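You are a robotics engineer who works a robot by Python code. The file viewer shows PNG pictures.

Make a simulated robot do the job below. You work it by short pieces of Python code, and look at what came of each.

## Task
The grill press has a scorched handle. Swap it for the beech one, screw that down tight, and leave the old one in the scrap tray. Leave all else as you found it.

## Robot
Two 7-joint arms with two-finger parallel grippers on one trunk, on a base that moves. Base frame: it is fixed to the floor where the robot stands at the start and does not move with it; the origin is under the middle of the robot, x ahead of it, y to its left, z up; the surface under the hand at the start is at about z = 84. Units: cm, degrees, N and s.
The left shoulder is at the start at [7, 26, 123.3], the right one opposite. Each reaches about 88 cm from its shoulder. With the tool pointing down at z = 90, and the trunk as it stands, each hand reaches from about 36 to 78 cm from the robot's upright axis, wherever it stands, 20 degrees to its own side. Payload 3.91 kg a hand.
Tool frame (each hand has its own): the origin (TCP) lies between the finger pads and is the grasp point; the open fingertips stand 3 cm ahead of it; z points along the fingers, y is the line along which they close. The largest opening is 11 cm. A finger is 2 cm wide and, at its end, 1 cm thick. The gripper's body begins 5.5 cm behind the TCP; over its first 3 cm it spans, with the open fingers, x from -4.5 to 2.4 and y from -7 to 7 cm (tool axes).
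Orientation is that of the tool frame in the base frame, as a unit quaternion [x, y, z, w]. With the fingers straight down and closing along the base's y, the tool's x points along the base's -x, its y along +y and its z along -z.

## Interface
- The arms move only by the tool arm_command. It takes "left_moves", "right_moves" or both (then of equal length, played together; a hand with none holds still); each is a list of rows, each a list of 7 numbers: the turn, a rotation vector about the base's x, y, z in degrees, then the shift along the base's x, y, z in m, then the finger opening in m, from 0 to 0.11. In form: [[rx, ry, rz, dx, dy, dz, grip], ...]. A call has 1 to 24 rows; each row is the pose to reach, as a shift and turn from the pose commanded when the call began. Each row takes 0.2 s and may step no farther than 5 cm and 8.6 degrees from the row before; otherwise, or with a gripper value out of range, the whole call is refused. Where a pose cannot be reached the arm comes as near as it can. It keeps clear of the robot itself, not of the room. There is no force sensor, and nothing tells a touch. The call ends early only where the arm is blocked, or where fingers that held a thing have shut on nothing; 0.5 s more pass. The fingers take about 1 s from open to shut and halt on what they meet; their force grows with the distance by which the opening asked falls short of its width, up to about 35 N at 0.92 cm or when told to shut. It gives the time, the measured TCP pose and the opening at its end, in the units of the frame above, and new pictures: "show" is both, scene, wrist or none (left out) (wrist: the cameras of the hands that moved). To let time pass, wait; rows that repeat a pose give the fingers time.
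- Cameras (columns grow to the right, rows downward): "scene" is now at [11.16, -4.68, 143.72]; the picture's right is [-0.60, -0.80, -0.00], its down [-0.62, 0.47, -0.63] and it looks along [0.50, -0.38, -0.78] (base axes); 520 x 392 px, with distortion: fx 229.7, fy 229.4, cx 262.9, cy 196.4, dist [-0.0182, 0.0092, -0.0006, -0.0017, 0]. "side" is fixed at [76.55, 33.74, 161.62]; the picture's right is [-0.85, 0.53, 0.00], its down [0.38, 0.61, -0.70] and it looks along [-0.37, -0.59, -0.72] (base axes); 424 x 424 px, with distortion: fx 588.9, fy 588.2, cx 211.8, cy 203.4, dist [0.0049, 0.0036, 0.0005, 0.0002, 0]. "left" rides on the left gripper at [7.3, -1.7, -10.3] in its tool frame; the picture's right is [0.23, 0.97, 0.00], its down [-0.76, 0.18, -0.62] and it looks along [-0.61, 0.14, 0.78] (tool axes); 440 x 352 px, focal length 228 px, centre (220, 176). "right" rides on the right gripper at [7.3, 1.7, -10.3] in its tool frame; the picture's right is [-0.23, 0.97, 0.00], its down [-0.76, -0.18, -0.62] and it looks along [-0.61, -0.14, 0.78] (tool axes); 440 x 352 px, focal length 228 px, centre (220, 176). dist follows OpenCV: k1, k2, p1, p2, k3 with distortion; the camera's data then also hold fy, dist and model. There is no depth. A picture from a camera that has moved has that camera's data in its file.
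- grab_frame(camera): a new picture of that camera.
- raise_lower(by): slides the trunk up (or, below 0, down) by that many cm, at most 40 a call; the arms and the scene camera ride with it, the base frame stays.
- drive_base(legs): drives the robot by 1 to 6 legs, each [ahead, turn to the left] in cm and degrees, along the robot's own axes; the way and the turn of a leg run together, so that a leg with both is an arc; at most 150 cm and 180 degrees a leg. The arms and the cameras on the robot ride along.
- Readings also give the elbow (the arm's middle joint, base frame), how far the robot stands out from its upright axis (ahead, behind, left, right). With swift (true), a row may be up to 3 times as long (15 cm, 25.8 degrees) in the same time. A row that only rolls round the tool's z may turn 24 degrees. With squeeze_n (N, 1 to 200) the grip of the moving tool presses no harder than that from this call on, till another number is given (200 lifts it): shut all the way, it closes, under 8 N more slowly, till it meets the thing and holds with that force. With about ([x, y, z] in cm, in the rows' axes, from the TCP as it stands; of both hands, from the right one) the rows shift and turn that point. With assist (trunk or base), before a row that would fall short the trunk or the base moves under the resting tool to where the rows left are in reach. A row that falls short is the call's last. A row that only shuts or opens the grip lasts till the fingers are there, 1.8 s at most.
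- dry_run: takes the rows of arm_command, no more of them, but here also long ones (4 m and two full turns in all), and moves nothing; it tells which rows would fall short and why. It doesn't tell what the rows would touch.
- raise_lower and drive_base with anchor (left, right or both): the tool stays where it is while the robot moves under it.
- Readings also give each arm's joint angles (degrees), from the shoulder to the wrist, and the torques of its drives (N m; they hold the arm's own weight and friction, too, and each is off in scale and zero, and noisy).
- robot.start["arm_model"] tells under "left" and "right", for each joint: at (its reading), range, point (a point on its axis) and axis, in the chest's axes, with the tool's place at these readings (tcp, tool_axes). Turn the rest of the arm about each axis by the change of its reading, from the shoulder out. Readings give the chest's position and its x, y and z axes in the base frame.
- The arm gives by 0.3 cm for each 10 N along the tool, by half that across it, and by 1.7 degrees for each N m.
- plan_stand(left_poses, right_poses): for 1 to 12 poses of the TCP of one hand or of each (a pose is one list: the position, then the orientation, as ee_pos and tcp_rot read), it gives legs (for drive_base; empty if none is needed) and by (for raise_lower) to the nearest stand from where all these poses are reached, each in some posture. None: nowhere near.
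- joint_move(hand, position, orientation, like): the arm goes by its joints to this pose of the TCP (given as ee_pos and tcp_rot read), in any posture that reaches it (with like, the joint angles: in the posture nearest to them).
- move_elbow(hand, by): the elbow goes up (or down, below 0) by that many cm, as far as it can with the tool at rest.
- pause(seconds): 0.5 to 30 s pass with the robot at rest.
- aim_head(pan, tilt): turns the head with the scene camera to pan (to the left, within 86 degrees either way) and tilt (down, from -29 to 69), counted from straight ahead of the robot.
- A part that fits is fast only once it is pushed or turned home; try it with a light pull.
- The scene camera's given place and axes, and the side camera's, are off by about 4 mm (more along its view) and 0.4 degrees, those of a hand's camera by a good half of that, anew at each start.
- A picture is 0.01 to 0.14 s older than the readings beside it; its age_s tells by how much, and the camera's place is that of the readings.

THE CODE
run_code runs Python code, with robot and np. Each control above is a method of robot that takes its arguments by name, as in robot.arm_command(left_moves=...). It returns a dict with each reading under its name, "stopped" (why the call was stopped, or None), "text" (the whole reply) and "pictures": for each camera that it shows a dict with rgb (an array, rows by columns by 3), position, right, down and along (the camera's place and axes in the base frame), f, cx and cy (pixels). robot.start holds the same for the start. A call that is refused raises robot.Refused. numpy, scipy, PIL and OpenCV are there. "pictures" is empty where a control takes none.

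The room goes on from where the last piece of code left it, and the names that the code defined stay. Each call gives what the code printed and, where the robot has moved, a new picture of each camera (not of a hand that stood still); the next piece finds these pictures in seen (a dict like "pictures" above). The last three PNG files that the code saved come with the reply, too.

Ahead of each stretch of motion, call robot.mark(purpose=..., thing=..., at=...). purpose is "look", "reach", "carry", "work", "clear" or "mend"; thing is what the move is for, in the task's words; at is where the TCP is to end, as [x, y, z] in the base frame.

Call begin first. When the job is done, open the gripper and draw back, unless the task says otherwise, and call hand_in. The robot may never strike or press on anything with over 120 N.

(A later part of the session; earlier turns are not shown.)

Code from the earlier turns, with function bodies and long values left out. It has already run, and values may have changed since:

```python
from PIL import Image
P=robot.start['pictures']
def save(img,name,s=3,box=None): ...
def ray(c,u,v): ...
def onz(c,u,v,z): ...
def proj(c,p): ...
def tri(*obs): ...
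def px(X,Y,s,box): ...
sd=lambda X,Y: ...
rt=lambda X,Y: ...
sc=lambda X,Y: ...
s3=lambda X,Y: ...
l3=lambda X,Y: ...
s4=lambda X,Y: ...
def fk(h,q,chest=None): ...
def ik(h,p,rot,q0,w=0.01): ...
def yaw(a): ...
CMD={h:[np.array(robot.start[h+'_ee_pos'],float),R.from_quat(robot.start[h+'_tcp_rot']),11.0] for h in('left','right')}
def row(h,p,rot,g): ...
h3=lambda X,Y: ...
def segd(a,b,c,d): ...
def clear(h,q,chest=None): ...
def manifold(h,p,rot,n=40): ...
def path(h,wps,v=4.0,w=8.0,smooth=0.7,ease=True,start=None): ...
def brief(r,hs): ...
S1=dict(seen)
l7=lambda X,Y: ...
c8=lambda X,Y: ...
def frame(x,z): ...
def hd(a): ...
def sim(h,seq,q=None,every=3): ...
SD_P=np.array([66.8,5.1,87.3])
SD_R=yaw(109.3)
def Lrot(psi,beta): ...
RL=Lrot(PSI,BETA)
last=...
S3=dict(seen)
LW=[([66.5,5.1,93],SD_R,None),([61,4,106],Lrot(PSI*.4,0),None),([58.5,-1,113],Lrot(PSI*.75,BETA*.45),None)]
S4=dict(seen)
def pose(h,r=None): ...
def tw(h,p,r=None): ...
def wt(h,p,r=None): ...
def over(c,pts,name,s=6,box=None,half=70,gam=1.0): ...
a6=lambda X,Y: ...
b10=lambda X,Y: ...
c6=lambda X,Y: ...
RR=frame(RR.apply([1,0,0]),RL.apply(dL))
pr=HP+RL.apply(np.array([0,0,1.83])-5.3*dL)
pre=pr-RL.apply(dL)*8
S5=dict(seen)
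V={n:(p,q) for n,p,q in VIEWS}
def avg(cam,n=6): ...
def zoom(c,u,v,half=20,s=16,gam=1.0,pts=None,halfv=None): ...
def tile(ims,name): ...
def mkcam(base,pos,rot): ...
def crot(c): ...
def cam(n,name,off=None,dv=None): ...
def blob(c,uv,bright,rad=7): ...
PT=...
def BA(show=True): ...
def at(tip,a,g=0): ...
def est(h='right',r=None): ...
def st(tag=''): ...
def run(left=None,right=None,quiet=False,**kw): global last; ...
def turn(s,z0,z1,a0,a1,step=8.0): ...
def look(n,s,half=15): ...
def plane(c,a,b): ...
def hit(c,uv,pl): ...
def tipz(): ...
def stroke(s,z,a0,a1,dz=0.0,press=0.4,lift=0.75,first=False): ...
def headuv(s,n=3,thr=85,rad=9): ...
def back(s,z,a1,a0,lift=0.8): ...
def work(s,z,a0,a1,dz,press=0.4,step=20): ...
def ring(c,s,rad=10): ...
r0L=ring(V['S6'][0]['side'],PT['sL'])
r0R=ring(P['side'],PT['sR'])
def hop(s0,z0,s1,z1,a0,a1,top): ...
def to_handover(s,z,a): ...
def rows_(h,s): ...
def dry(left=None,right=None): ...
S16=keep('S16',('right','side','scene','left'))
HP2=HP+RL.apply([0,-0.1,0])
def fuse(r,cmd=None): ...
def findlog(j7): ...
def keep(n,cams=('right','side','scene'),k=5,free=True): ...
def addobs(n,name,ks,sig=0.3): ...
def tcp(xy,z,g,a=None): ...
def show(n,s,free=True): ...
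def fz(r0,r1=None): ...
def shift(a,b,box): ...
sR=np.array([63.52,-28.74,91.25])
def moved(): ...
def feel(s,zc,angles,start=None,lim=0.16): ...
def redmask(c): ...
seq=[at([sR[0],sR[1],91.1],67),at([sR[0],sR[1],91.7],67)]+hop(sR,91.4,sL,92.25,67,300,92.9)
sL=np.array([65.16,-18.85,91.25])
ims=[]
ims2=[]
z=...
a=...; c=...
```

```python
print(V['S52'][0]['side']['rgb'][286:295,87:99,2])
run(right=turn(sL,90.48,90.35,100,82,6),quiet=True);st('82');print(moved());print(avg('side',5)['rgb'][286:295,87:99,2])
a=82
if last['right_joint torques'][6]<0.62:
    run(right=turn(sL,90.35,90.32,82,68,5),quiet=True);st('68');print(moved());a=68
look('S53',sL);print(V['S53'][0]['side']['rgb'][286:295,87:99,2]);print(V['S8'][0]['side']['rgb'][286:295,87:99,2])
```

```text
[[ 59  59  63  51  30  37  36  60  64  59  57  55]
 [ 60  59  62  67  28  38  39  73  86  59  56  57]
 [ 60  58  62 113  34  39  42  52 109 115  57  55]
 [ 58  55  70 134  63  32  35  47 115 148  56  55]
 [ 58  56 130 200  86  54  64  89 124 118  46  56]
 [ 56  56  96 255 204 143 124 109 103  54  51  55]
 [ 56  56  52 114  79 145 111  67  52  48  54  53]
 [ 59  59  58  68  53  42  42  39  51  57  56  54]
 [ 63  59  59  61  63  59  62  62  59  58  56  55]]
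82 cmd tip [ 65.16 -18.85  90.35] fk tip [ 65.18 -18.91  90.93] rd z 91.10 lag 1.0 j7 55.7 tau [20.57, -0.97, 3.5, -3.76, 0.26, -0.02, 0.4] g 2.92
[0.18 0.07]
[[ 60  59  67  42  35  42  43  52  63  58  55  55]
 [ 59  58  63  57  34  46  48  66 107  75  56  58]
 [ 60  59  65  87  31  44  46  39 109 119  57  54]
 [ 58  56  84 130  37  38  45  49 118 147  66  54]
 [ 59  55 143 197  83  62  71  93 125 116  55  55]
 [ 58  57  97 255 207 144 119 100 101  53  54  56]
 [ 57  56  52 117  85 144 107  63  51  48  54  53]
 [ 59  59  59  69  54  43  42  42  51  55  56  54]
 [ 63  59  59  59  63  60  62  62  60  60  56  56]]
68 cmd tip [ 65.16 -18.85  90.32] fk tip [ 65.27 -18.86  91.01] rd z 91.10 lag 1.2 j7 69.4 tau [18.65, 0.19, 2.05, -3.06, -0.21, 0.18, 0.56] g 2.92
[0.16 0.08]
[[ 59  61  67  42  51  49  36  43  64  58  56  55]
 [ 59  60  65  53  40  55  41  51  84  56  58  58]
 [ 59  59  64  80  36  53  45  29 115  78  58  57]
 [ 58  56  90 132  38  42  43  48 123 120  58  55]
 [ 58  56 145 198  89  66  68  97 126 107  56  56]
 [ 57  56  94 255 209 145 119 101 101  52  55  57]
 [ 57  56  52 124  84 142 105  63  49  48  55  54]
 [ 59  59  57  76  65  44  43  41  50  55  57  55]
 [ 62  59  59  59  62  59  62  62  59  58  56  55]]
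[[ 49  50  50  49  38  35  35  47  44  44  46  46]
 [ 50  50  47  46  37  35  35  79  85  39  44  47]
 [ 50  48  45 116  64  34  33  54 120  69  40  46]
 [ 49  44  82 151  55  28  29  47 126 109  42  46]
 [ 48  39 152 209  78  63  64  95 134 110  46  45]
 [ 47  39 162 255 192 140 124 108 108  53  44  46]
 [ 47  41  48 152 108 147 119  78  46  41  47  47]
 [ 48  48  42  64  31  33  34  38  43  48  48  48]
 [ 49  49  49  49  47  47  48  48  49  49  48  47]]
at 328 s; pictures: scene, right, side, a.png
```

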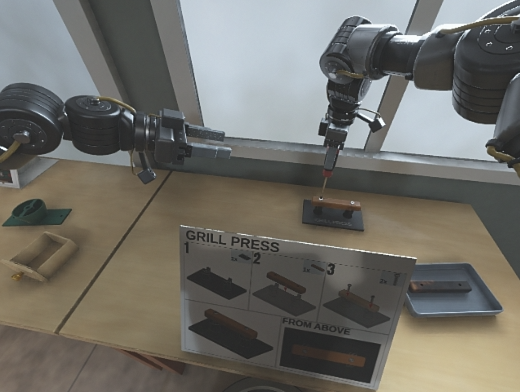

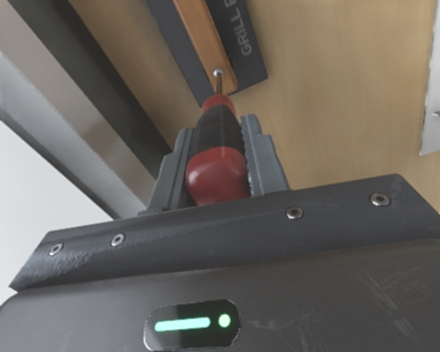

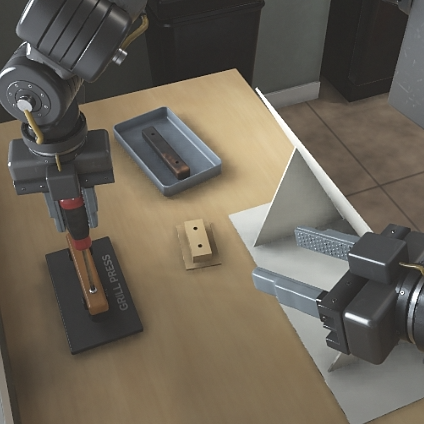

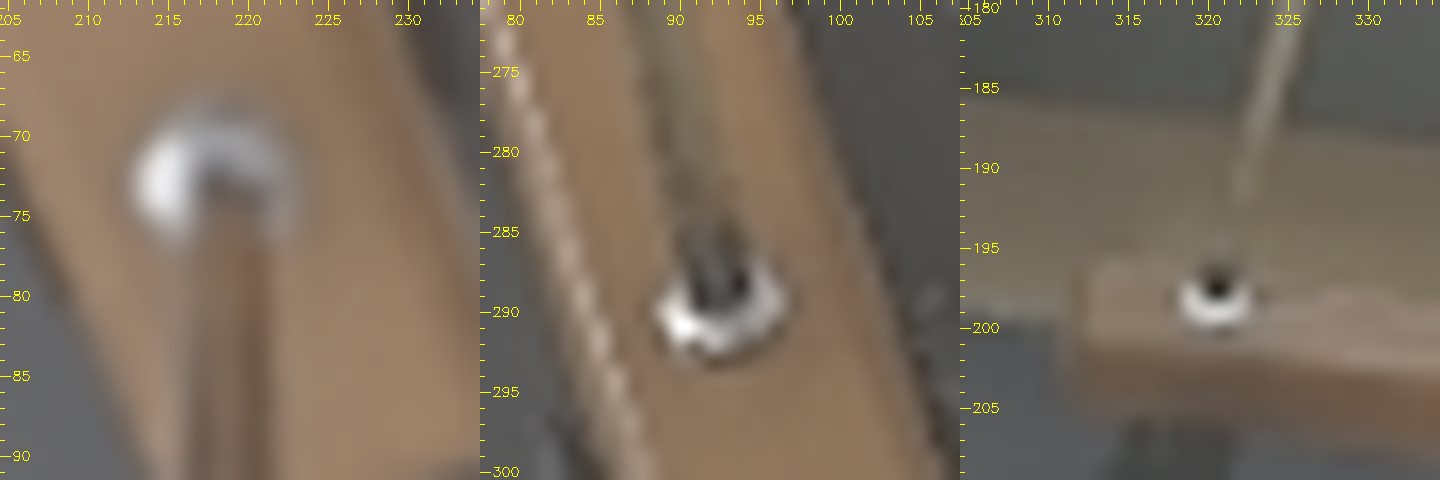

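```python
prr=[at([sL[0],sL[1],91.1],69),at([sL[0],sL[1],91.7],69)]+to_handover(sL,91.4,69)
pl=path('left',[(HP2+RL.apply([0,0,-7]),RL,5.5),(HP2,RL,4.8)],v=3)
pl=[tuple(CMD['left'])]*(len(prr)-3)+pl
if dry(left=pl,right=prr):
    robot.mark(purpose="carry",thing="screwdriver",at=pr.tolist())
    run(left=pl,right=prr)
    S=keep('S54',('right','side','scene','left'))
    tile([zoom(x['left'],230,90,half=60,halfv=90,s=4,gam=.7) for x in(S4,S16,S)],'a.png')
    tile([zoom(x['side'],86,268,half=25,halfv=50,s=10,gam=.7) for x in(S5,S)],'b.png')
    print(ring(S['side'],PT['sL'],7),r0L,ring(S['side'],PT['sR'],6),r0R)
    for x in(S5,S): print(x['side']['rgb'][238:245,72:83,2])
    for x in(S5,S): print(x['side']['rgb'][286:294,87:99,2])
```

```text
17 rows: every row is in reach
t 332.1 stopped None chest z 123.3
  left [57.93, -6.99, 114.91] dp [ 0.03  0.04 -0.09] dr [ 0.09  0.07 -0.06] grip 4.96 
    q [76.9, 21.9, -66.0, 100.4, -40.1, -7.4, 83.5] tau [20.03, 1.02, 9.63, 1.68, 1.9, -0.06, 0.15] elbow [42.44, 37.8, 116.34] clr 17.0
  right [59.06, -10.16, 119.29] dp [ 0.09 -0.04 -0.15] dr [ 0.06  0.11 -0.08] grip 2.92 
    q [123.7, 11.3, -115.5, 70.3, -70.4, 49.9, 136.2] tau [26.66, 0.94, 7.02, -4.94, 0.36, 0.28, 0.04] elbow [38.98, -30.67, 142.96] clr 24.7
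[ 92.05 289.55] [ 92.45 289.55] [ 76.85 241.05] [ 76.75 241.15]
[[ 57  57  56  52  50  45  45  50  55  59  59]
 [ 56  53  56  76 114 147 155 104  53  57  58]
 [ 54  47 118 134  64 161 255 136  80  50  57]
 [ 52  40 212  95  54 160 202 138 131  56  54]
 [ 51  34 255 193 104 131 118 120 114  61  54]
 [ 52  37 195 254 178 153  94  82  81  58  53]
 [ 52  44  62  93  54  45  41  55  57  50  55]]
[[ 59  60  61  63  64  62  62  65  65  62  60]
 [ 60  61  67  83 100 113 136  92  66  63  61]
 [ 60  59 102 116  72 145 252 129  78  61  62]
 [ 57  53 182  91  67 146 200 142 126  55  62]
 [ 55  48 252 188 101 125 125 112 120  61  61]
 [ 55  49 181 245 180 159  97  84  91  64  59]
 [ 57  54  51  69  55  46  46  64  65  57  59]]
[[ 48  52  52  48  45  47  56  50  44  47  48  49]
 [ 51  52  47  44 115 138 131 123  89  39  44  48]
 [ 51  48  47 117 125  82 195 249 152  74  41  47]
 [ 50  43  86 143  98  84 149 128 132 120  45  48]
 [ 49  39 163 206  89  85 104 124 141 115  48  50]
 [ 47  38 167 255 185 135 130 111 105  55  46  50]
 [ 48  41  48 155 109 148 123  79  45  43  50  50]
 [ 50  50  42  65  32  33  34  38  44  49  51  51]]
[[ 61  61  62  62  63  64  66  65  62  62  62  60]
 [ 61  61  63  67 105 120 125  99  64  65  63  60]
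 [ 62  62  66 122 128  87 151 153  94  64  61  60]
 [ 62  59  99 141 128 117 125 132 126  71  62  61]
 [ 60  60 159 138  96 112 119 137 143  68  64  61]
 [ 58  56 206 226 128 136 129 107  93  53  63  62]
 [ 57  54 100 199 150 163 104  68  53  56  62  61]
 [ 57  59  56  78  34  45  41  39  55  65  60  60]]
at 332 s; pictures: scene, right, left, side, a.png, b.png
```

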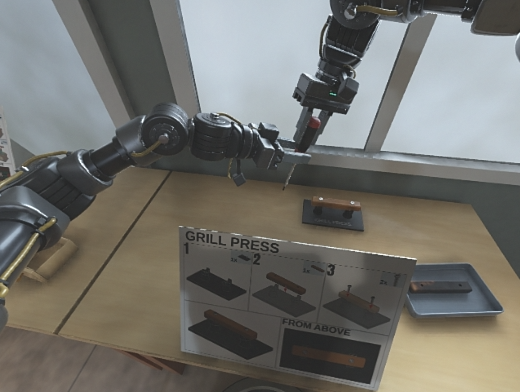

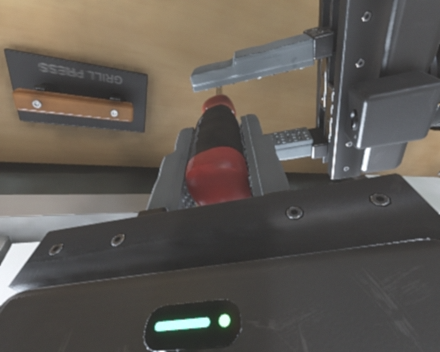

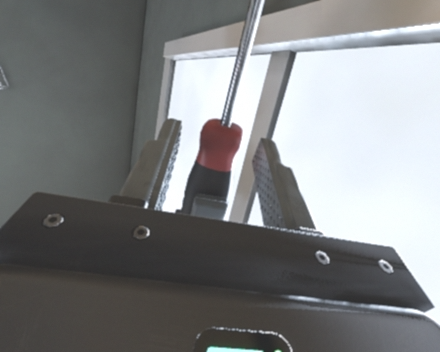

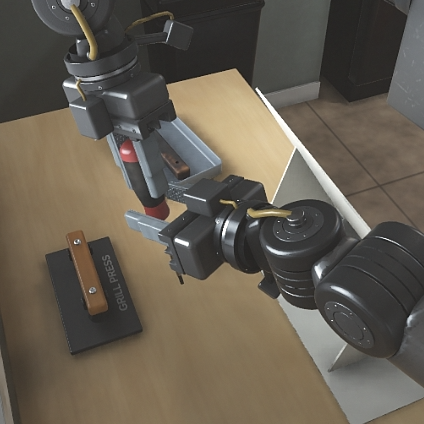

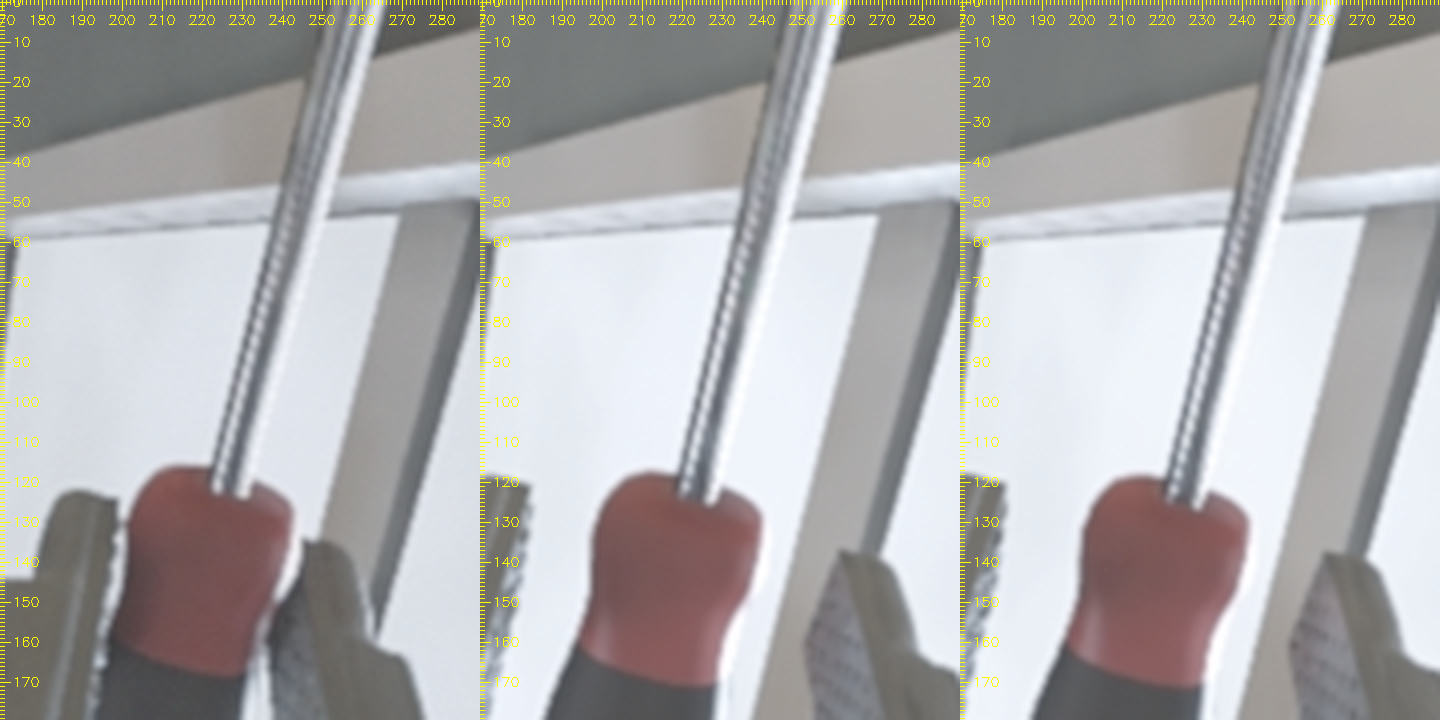

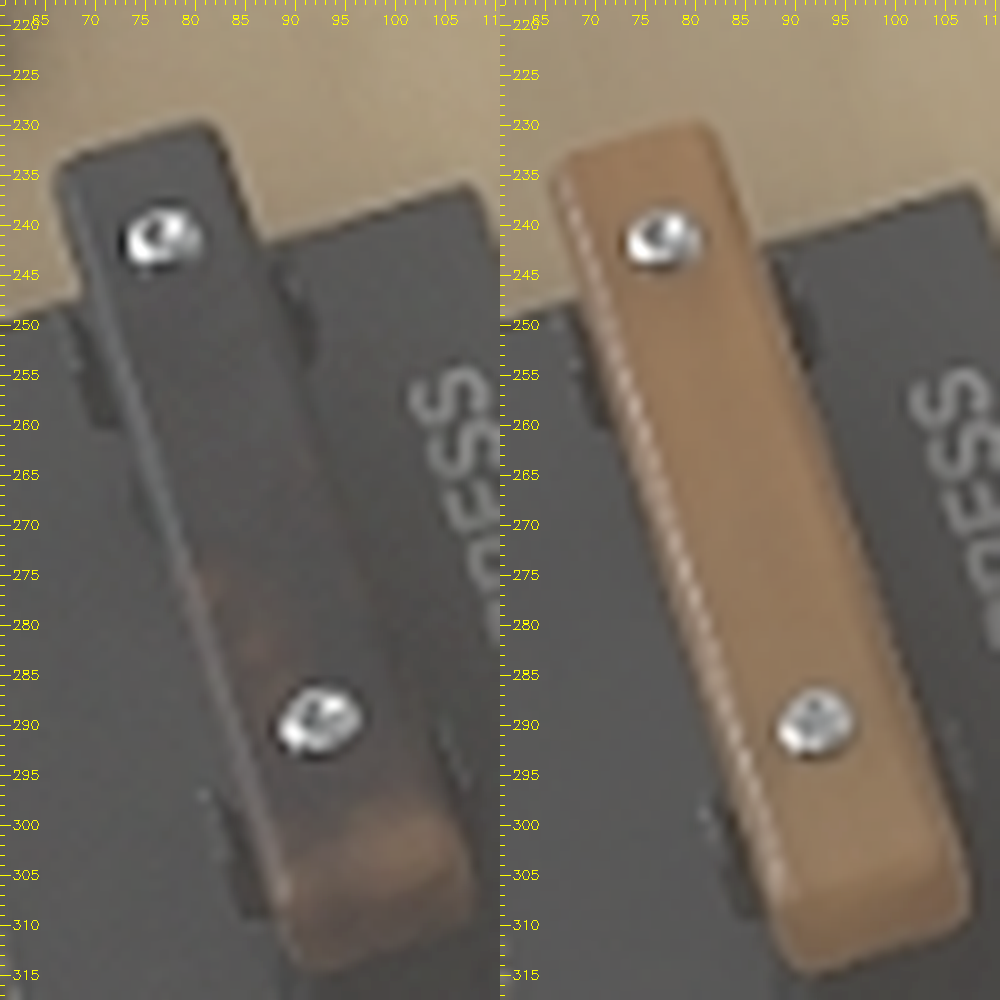

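```python
A=V['S45'][0]['side'];B=V['S54'][0]['side']
for nm,box in(('text near',(112,285,132,312)),('text far',(100,250,122,275)),('corner nearL',(64,335,90,360)),('corner nearR',(130,315,152,340)),('corner farL',(38,248,60,268)),('corner farR',(98,230,118,248)),('handle end',(85,298,112,320))):
    print(nm,shift(A,B,box))
tile([zoom(x,93,293,half=16,halfv=20,s=14,gam=.6) for x in(S5['side'],V['S53'][0]['side'],B)],'a.png')
tile([zoom(x,75,105,half=70,halfv=35,s=6,gam=.7) for x in(S5['right'],V['S54'][0]['right'])],'b.png')
```

```text
text near (array([-0.3 ,  0.46]), 0.986)
text far (array([0.07, 0.28]), 0.995)
corner nearL (array([-0.82,  0.23]), 0.997)
corner nearR (array([-0.59,  0.73]), 0.998)
corner farL (array([ 0.29, -0.18]), 0.999)
corner farR (array([0.31, 0.19]), 0.999)
handle end (array([-0.52,  0.16]), 0.996)
at 332 s; pictures: a.png, b.png
```

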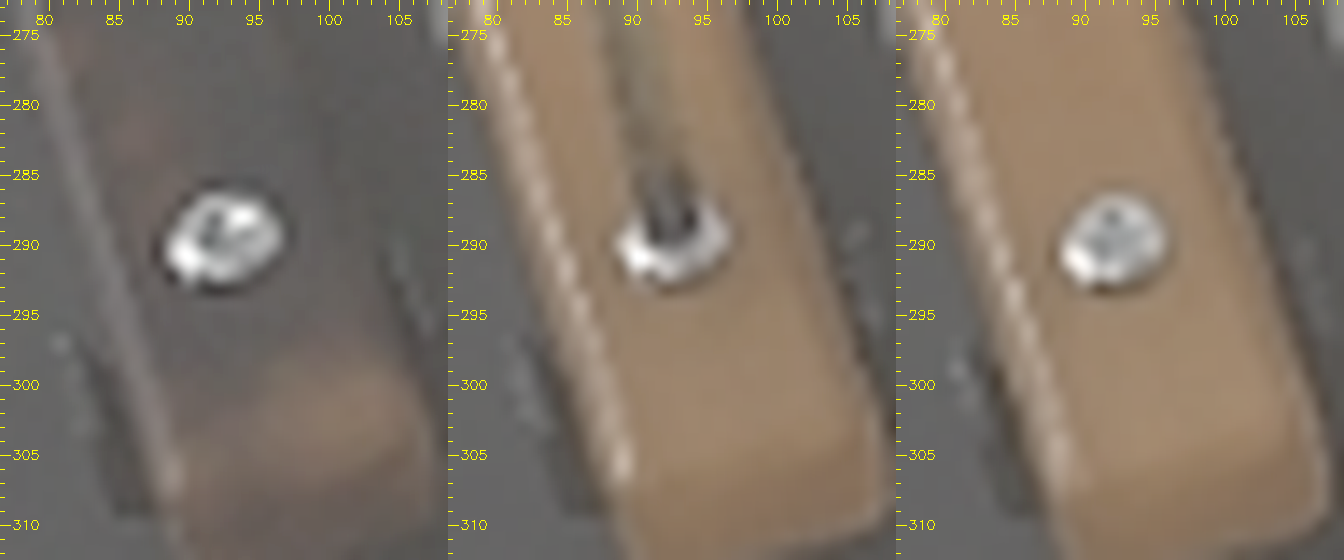

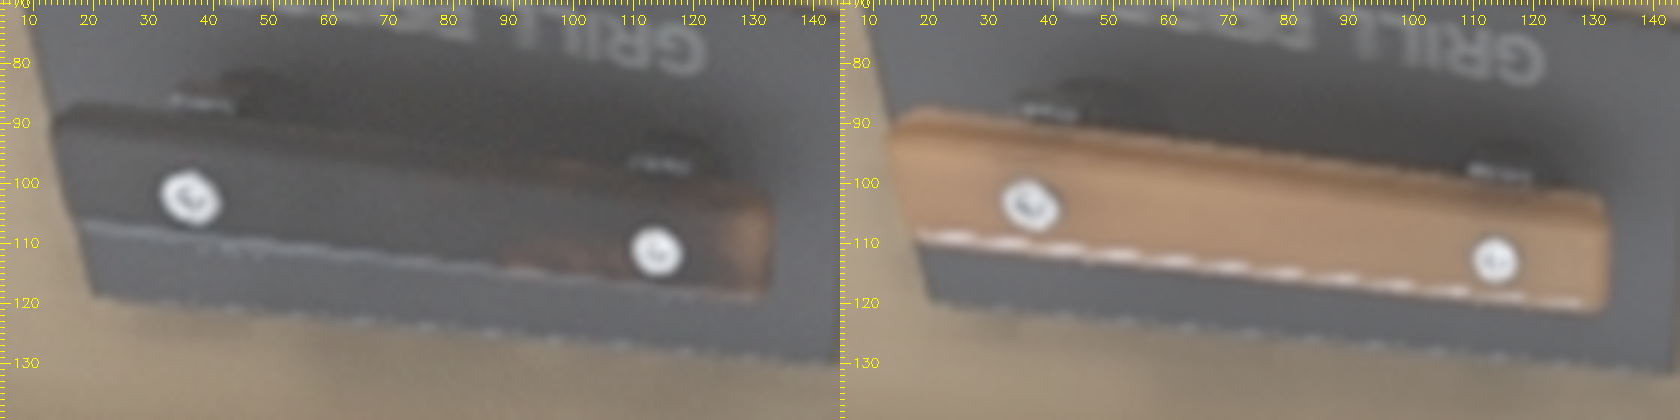

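```python
robot.mark(purpose="reach",thing="screwdriver",at=HP2.tolist())
run(left=[(HP2,RL,0)],squeeze_n=200)
assert 2.4<last['left_grip_width']<3.0
AWAY=np.array([55,-33,125.])
robot.mark(purpose="clear",thing="screwdriver",at=AWAY.tolist())
run(right=[(pr,RR,5.2)]+path('right',[(pre+[0,0,.5],RR,5.4),([58.8,-18,127.3],RR,6),(AWAY,RR,8)],v=3.2,smooth=.4,start=(pr,RR,5.2)))
pl=path('left',LW[::-1]+[(SD_P+[0,0,2.0],SD_R,0)],w=9.5)
if dry(left=pl):
    robot.mark(purpose="carry",thing="screwdriver",at=SD_P.tolist())
    sim('left',pl,every=6)
    run(left=pl[:-3],swift=True)
    print(CMD['left'][0])
```

```text
t 332.9 stopped None chest z 123.3
  left [57.97, -7.04, 114.91] dp [ 0.07 -0.01 -0.09] dr [ 0.14  0.03 -0.14] grip 2.65 
    q [76.9, 21.8, -66.0, 100.3, -40.1, -7.4, 83.5] tau [19.79, 1.14, 9.39, -0.03, 1.98, -0.36, 0.13] elbow [42.41, 37.74, 116.41] clr 17.0
t 336.2 stopped None chest z 123.26
  right [55.14, -32.94, 125.01] dp [0.14 0.06 0.01] dr [-0.13 -0.15 -0.11] grip 7.87 
    q [141.1, 27.5, -142.4, 75.8, -72.3, 63.6, 111.3] tau [21.97, -8.03, 6.27, -5.4, 0.12, 0.22, 0.08] elbow [30.56, -42.13, 148.44] clr 27.8
24 rows: every row is in reach
0 [ 57.94  -6.65 114.88] [ 79.  22. -67.  99. -42.  -4.  82.] 0.0 clr 18.0
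6 [ 58.57  -1.08 112.82] [ 107.    5. -100.   60.  -70.   46.   38.] 0.02 clr 25.0
12 [ 60.48   2.95 107.47] [ 116.   -7. -130.   62.  -59.   49.   -4.] 0.0 clr 26.6
18 [64.09  4.62 98.69] [ 111.  -11. -147.   61.  -39.   45.  -46.] 0.0 clr 22.8
23 [66.8  5.1 89.3] [  93.  -15. -147.   36.  -49.   45.  -93.] 0.02 clr 12.2
t 341.0 stopped None chest z 123.3
  left [65.69, 4.85, 95.39] dp [ 0.2  -0.05  0.03] dr [ 0.06  0.1  -0.11] grip 2.64 
    q [99.5, -12.0, -134.5, 43.4, -61.3, 39.2, -85.8] tau [24.45, 3.26, 3.48, -4.77, -0.11, -0.12, 0.16] elbow [43.6, 15.9, 127.33] clr 16.9
[65.49  4.9  95.36]
at 341 s; pictures: scene, right, left, side
```

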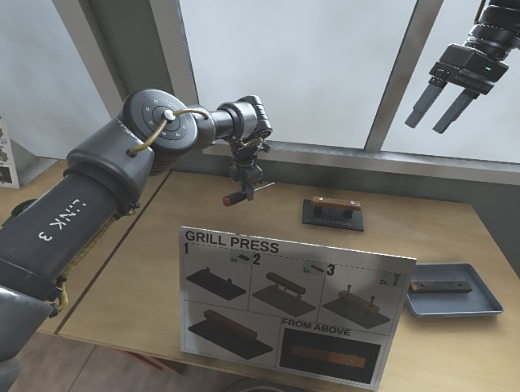

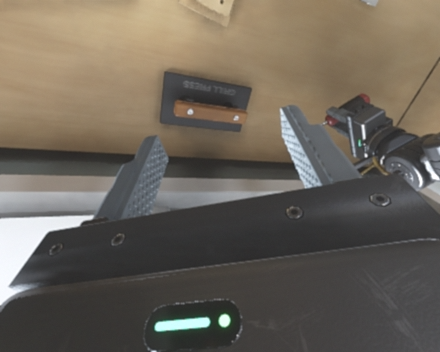

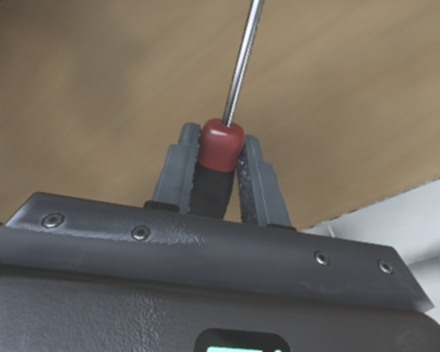

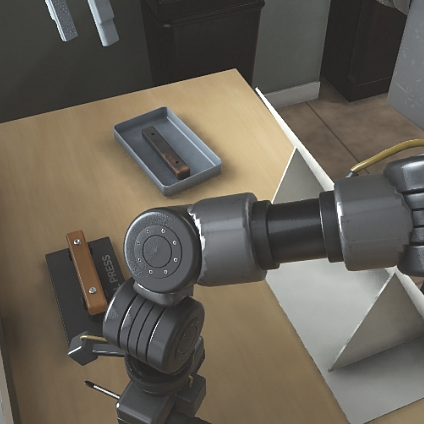

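```python
E=SD_P+[0,0,-0.05]
run(left=path('left',[(SD_P+[0,0,3],SD_R,0),(E,SD_R,0)],v=2.5))
robot.mark(purpose="clear",thing="screwdriver",at=[58,20,118])
run(left=[(E,SD_R,5.5)]+path('left',[([66.5,5.1,96],SD_R,6),([58,20,118],SD_R,8)],v=3.8,start=(E,SD_R,5.5)))
S=keep('S55',('right','side','scene','left'))
tile([np.array(Image.fromarray(x['side']['rgb']).resize((848,848),Image.BICUBIC)) for x in(P,S)],'a.png')
tile([np.array(Image.fromarray(x['scene']['rgb']).crop((160,160,520,392)).resize((900,580),Image.BICUBIC)) for x in(S1,S)],'b.png')
for nm,box in(('card',(222,200,262,250)),('stand',(175,215,225,272)),('tray',(195,150,228,190))): print(nm,shift(P['side'],S['side'],box))
print(ring(S['side'],PT['sL'],7),ring(S['side'],PT['sR'],6))
```

```text
t 342.5 stopped None chest z 123.41
  left [66.93, 5.06, 87.2] dp [ 0.13 -0.04 -0.05] dr [-0.28  0.2  -0.02] grip 2.64 
    q [87.3, -17.4, -147.1, 26.7, -53.3, 46.4, -99.0] tau [23.44, 0.5, 1.51, -5.75, -0.15, -0.01, 0.07] elbow [42.44, 12.92, 118.9] clr 9.1
t 346.0 stopped None chest z 123.36
  left [58.01, 20.05, 117.93] dp [ 0.01  0.05 -0.07] dr [-0.19  0.13 -0.24] grip 7.9 
    q [130.2, 14.9, -126.6, 81.4, -72.3, 42.0, -100.5] tau [19.05, -0.03, 4.97, -5.31, -0.12, 0.01, 0.07] elbow [36.68, 33.35, 145.75] clr 32.7
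card (array([ 0.13, -0.32]), 0.971)
stand (array([-0.17, -0.44]), 0.967)
tray (array([0.09, 0.04]), 0.975)
[ 92.05 289.55] [ 76.85 241.05]
at 346 s; pictures: scene, left, side, a.png, b.png
```

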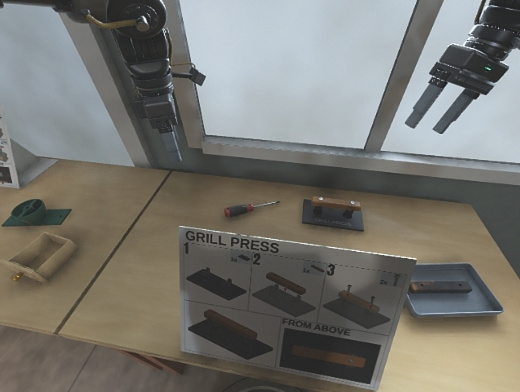

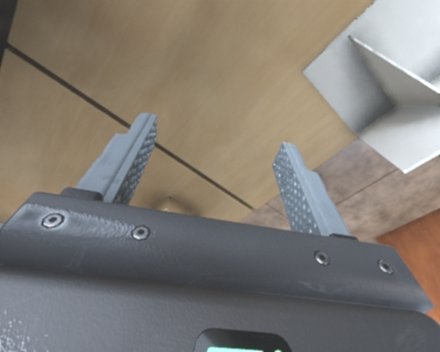

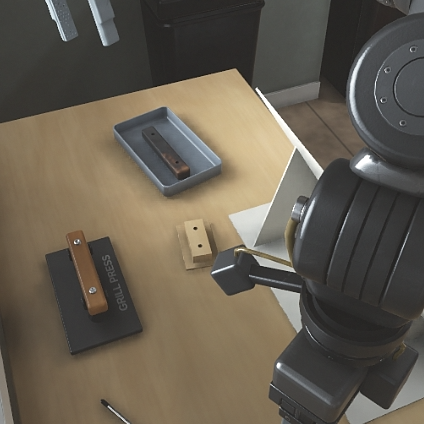

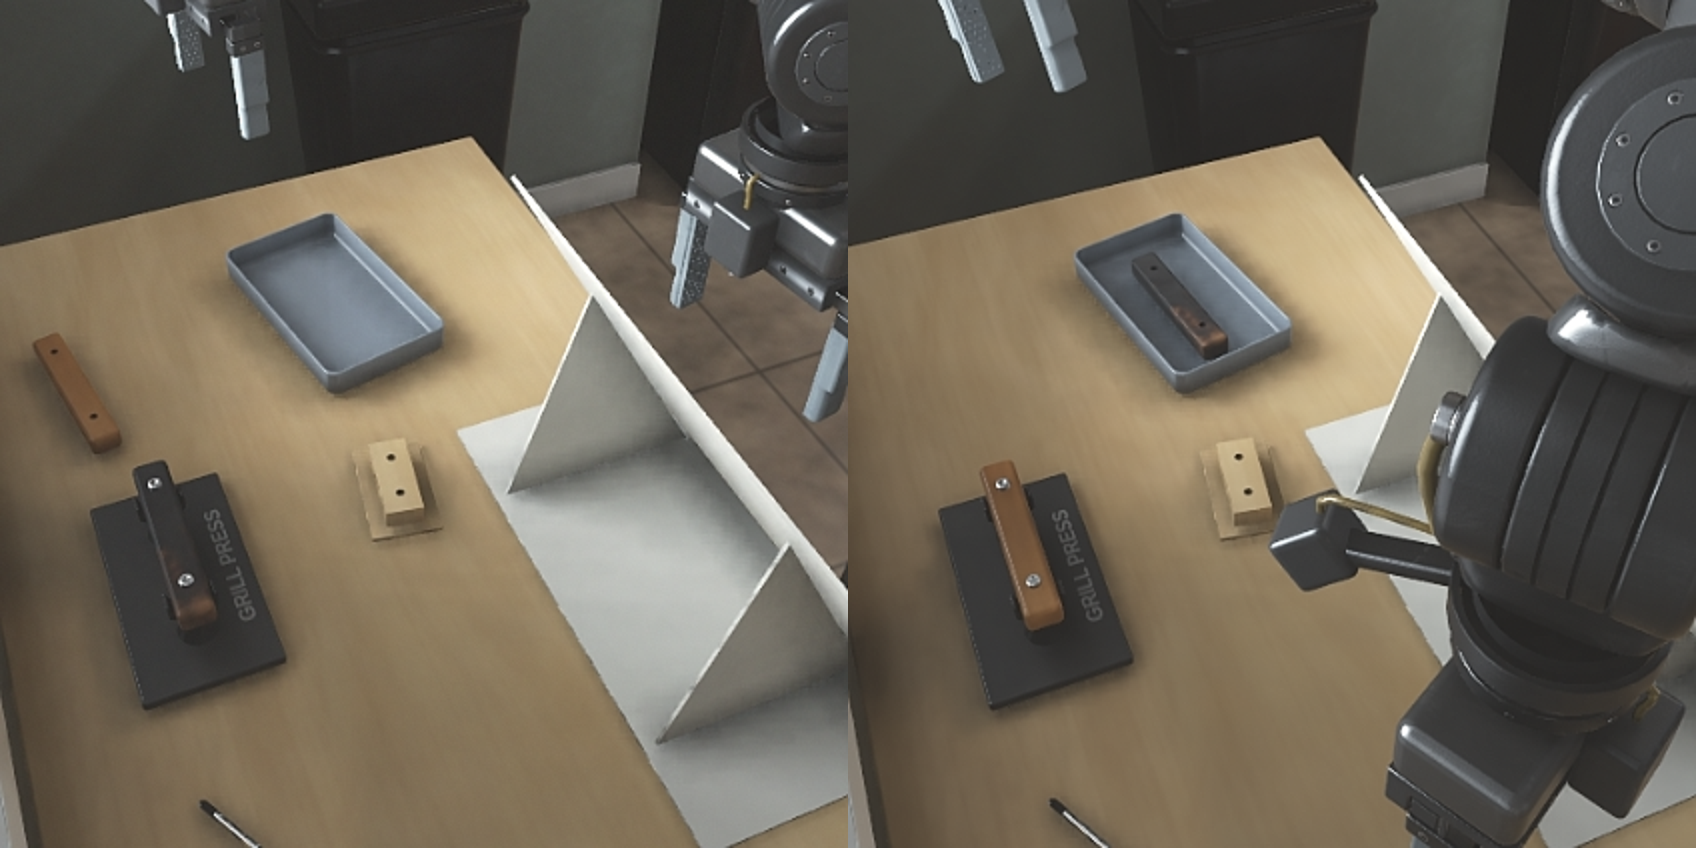

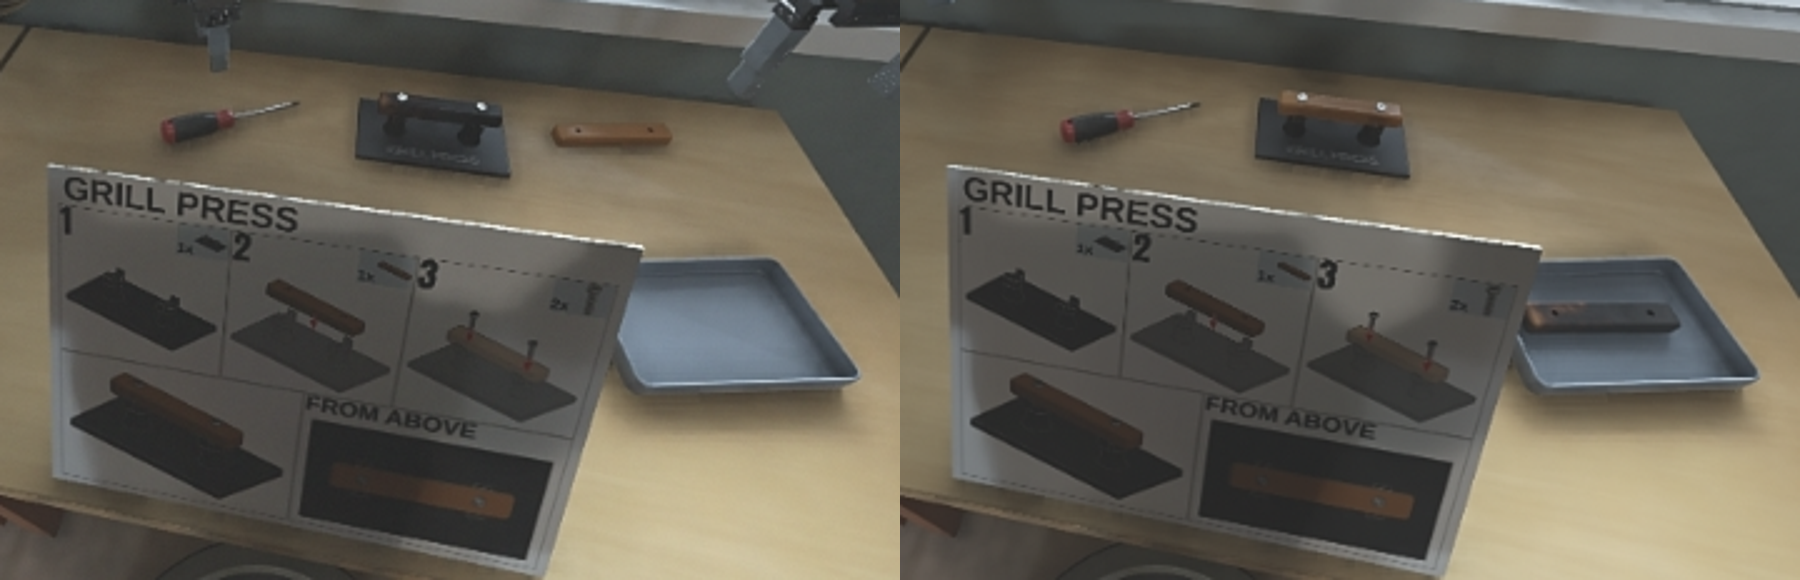

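Request:
hand_in()

```text
Handed in.
```

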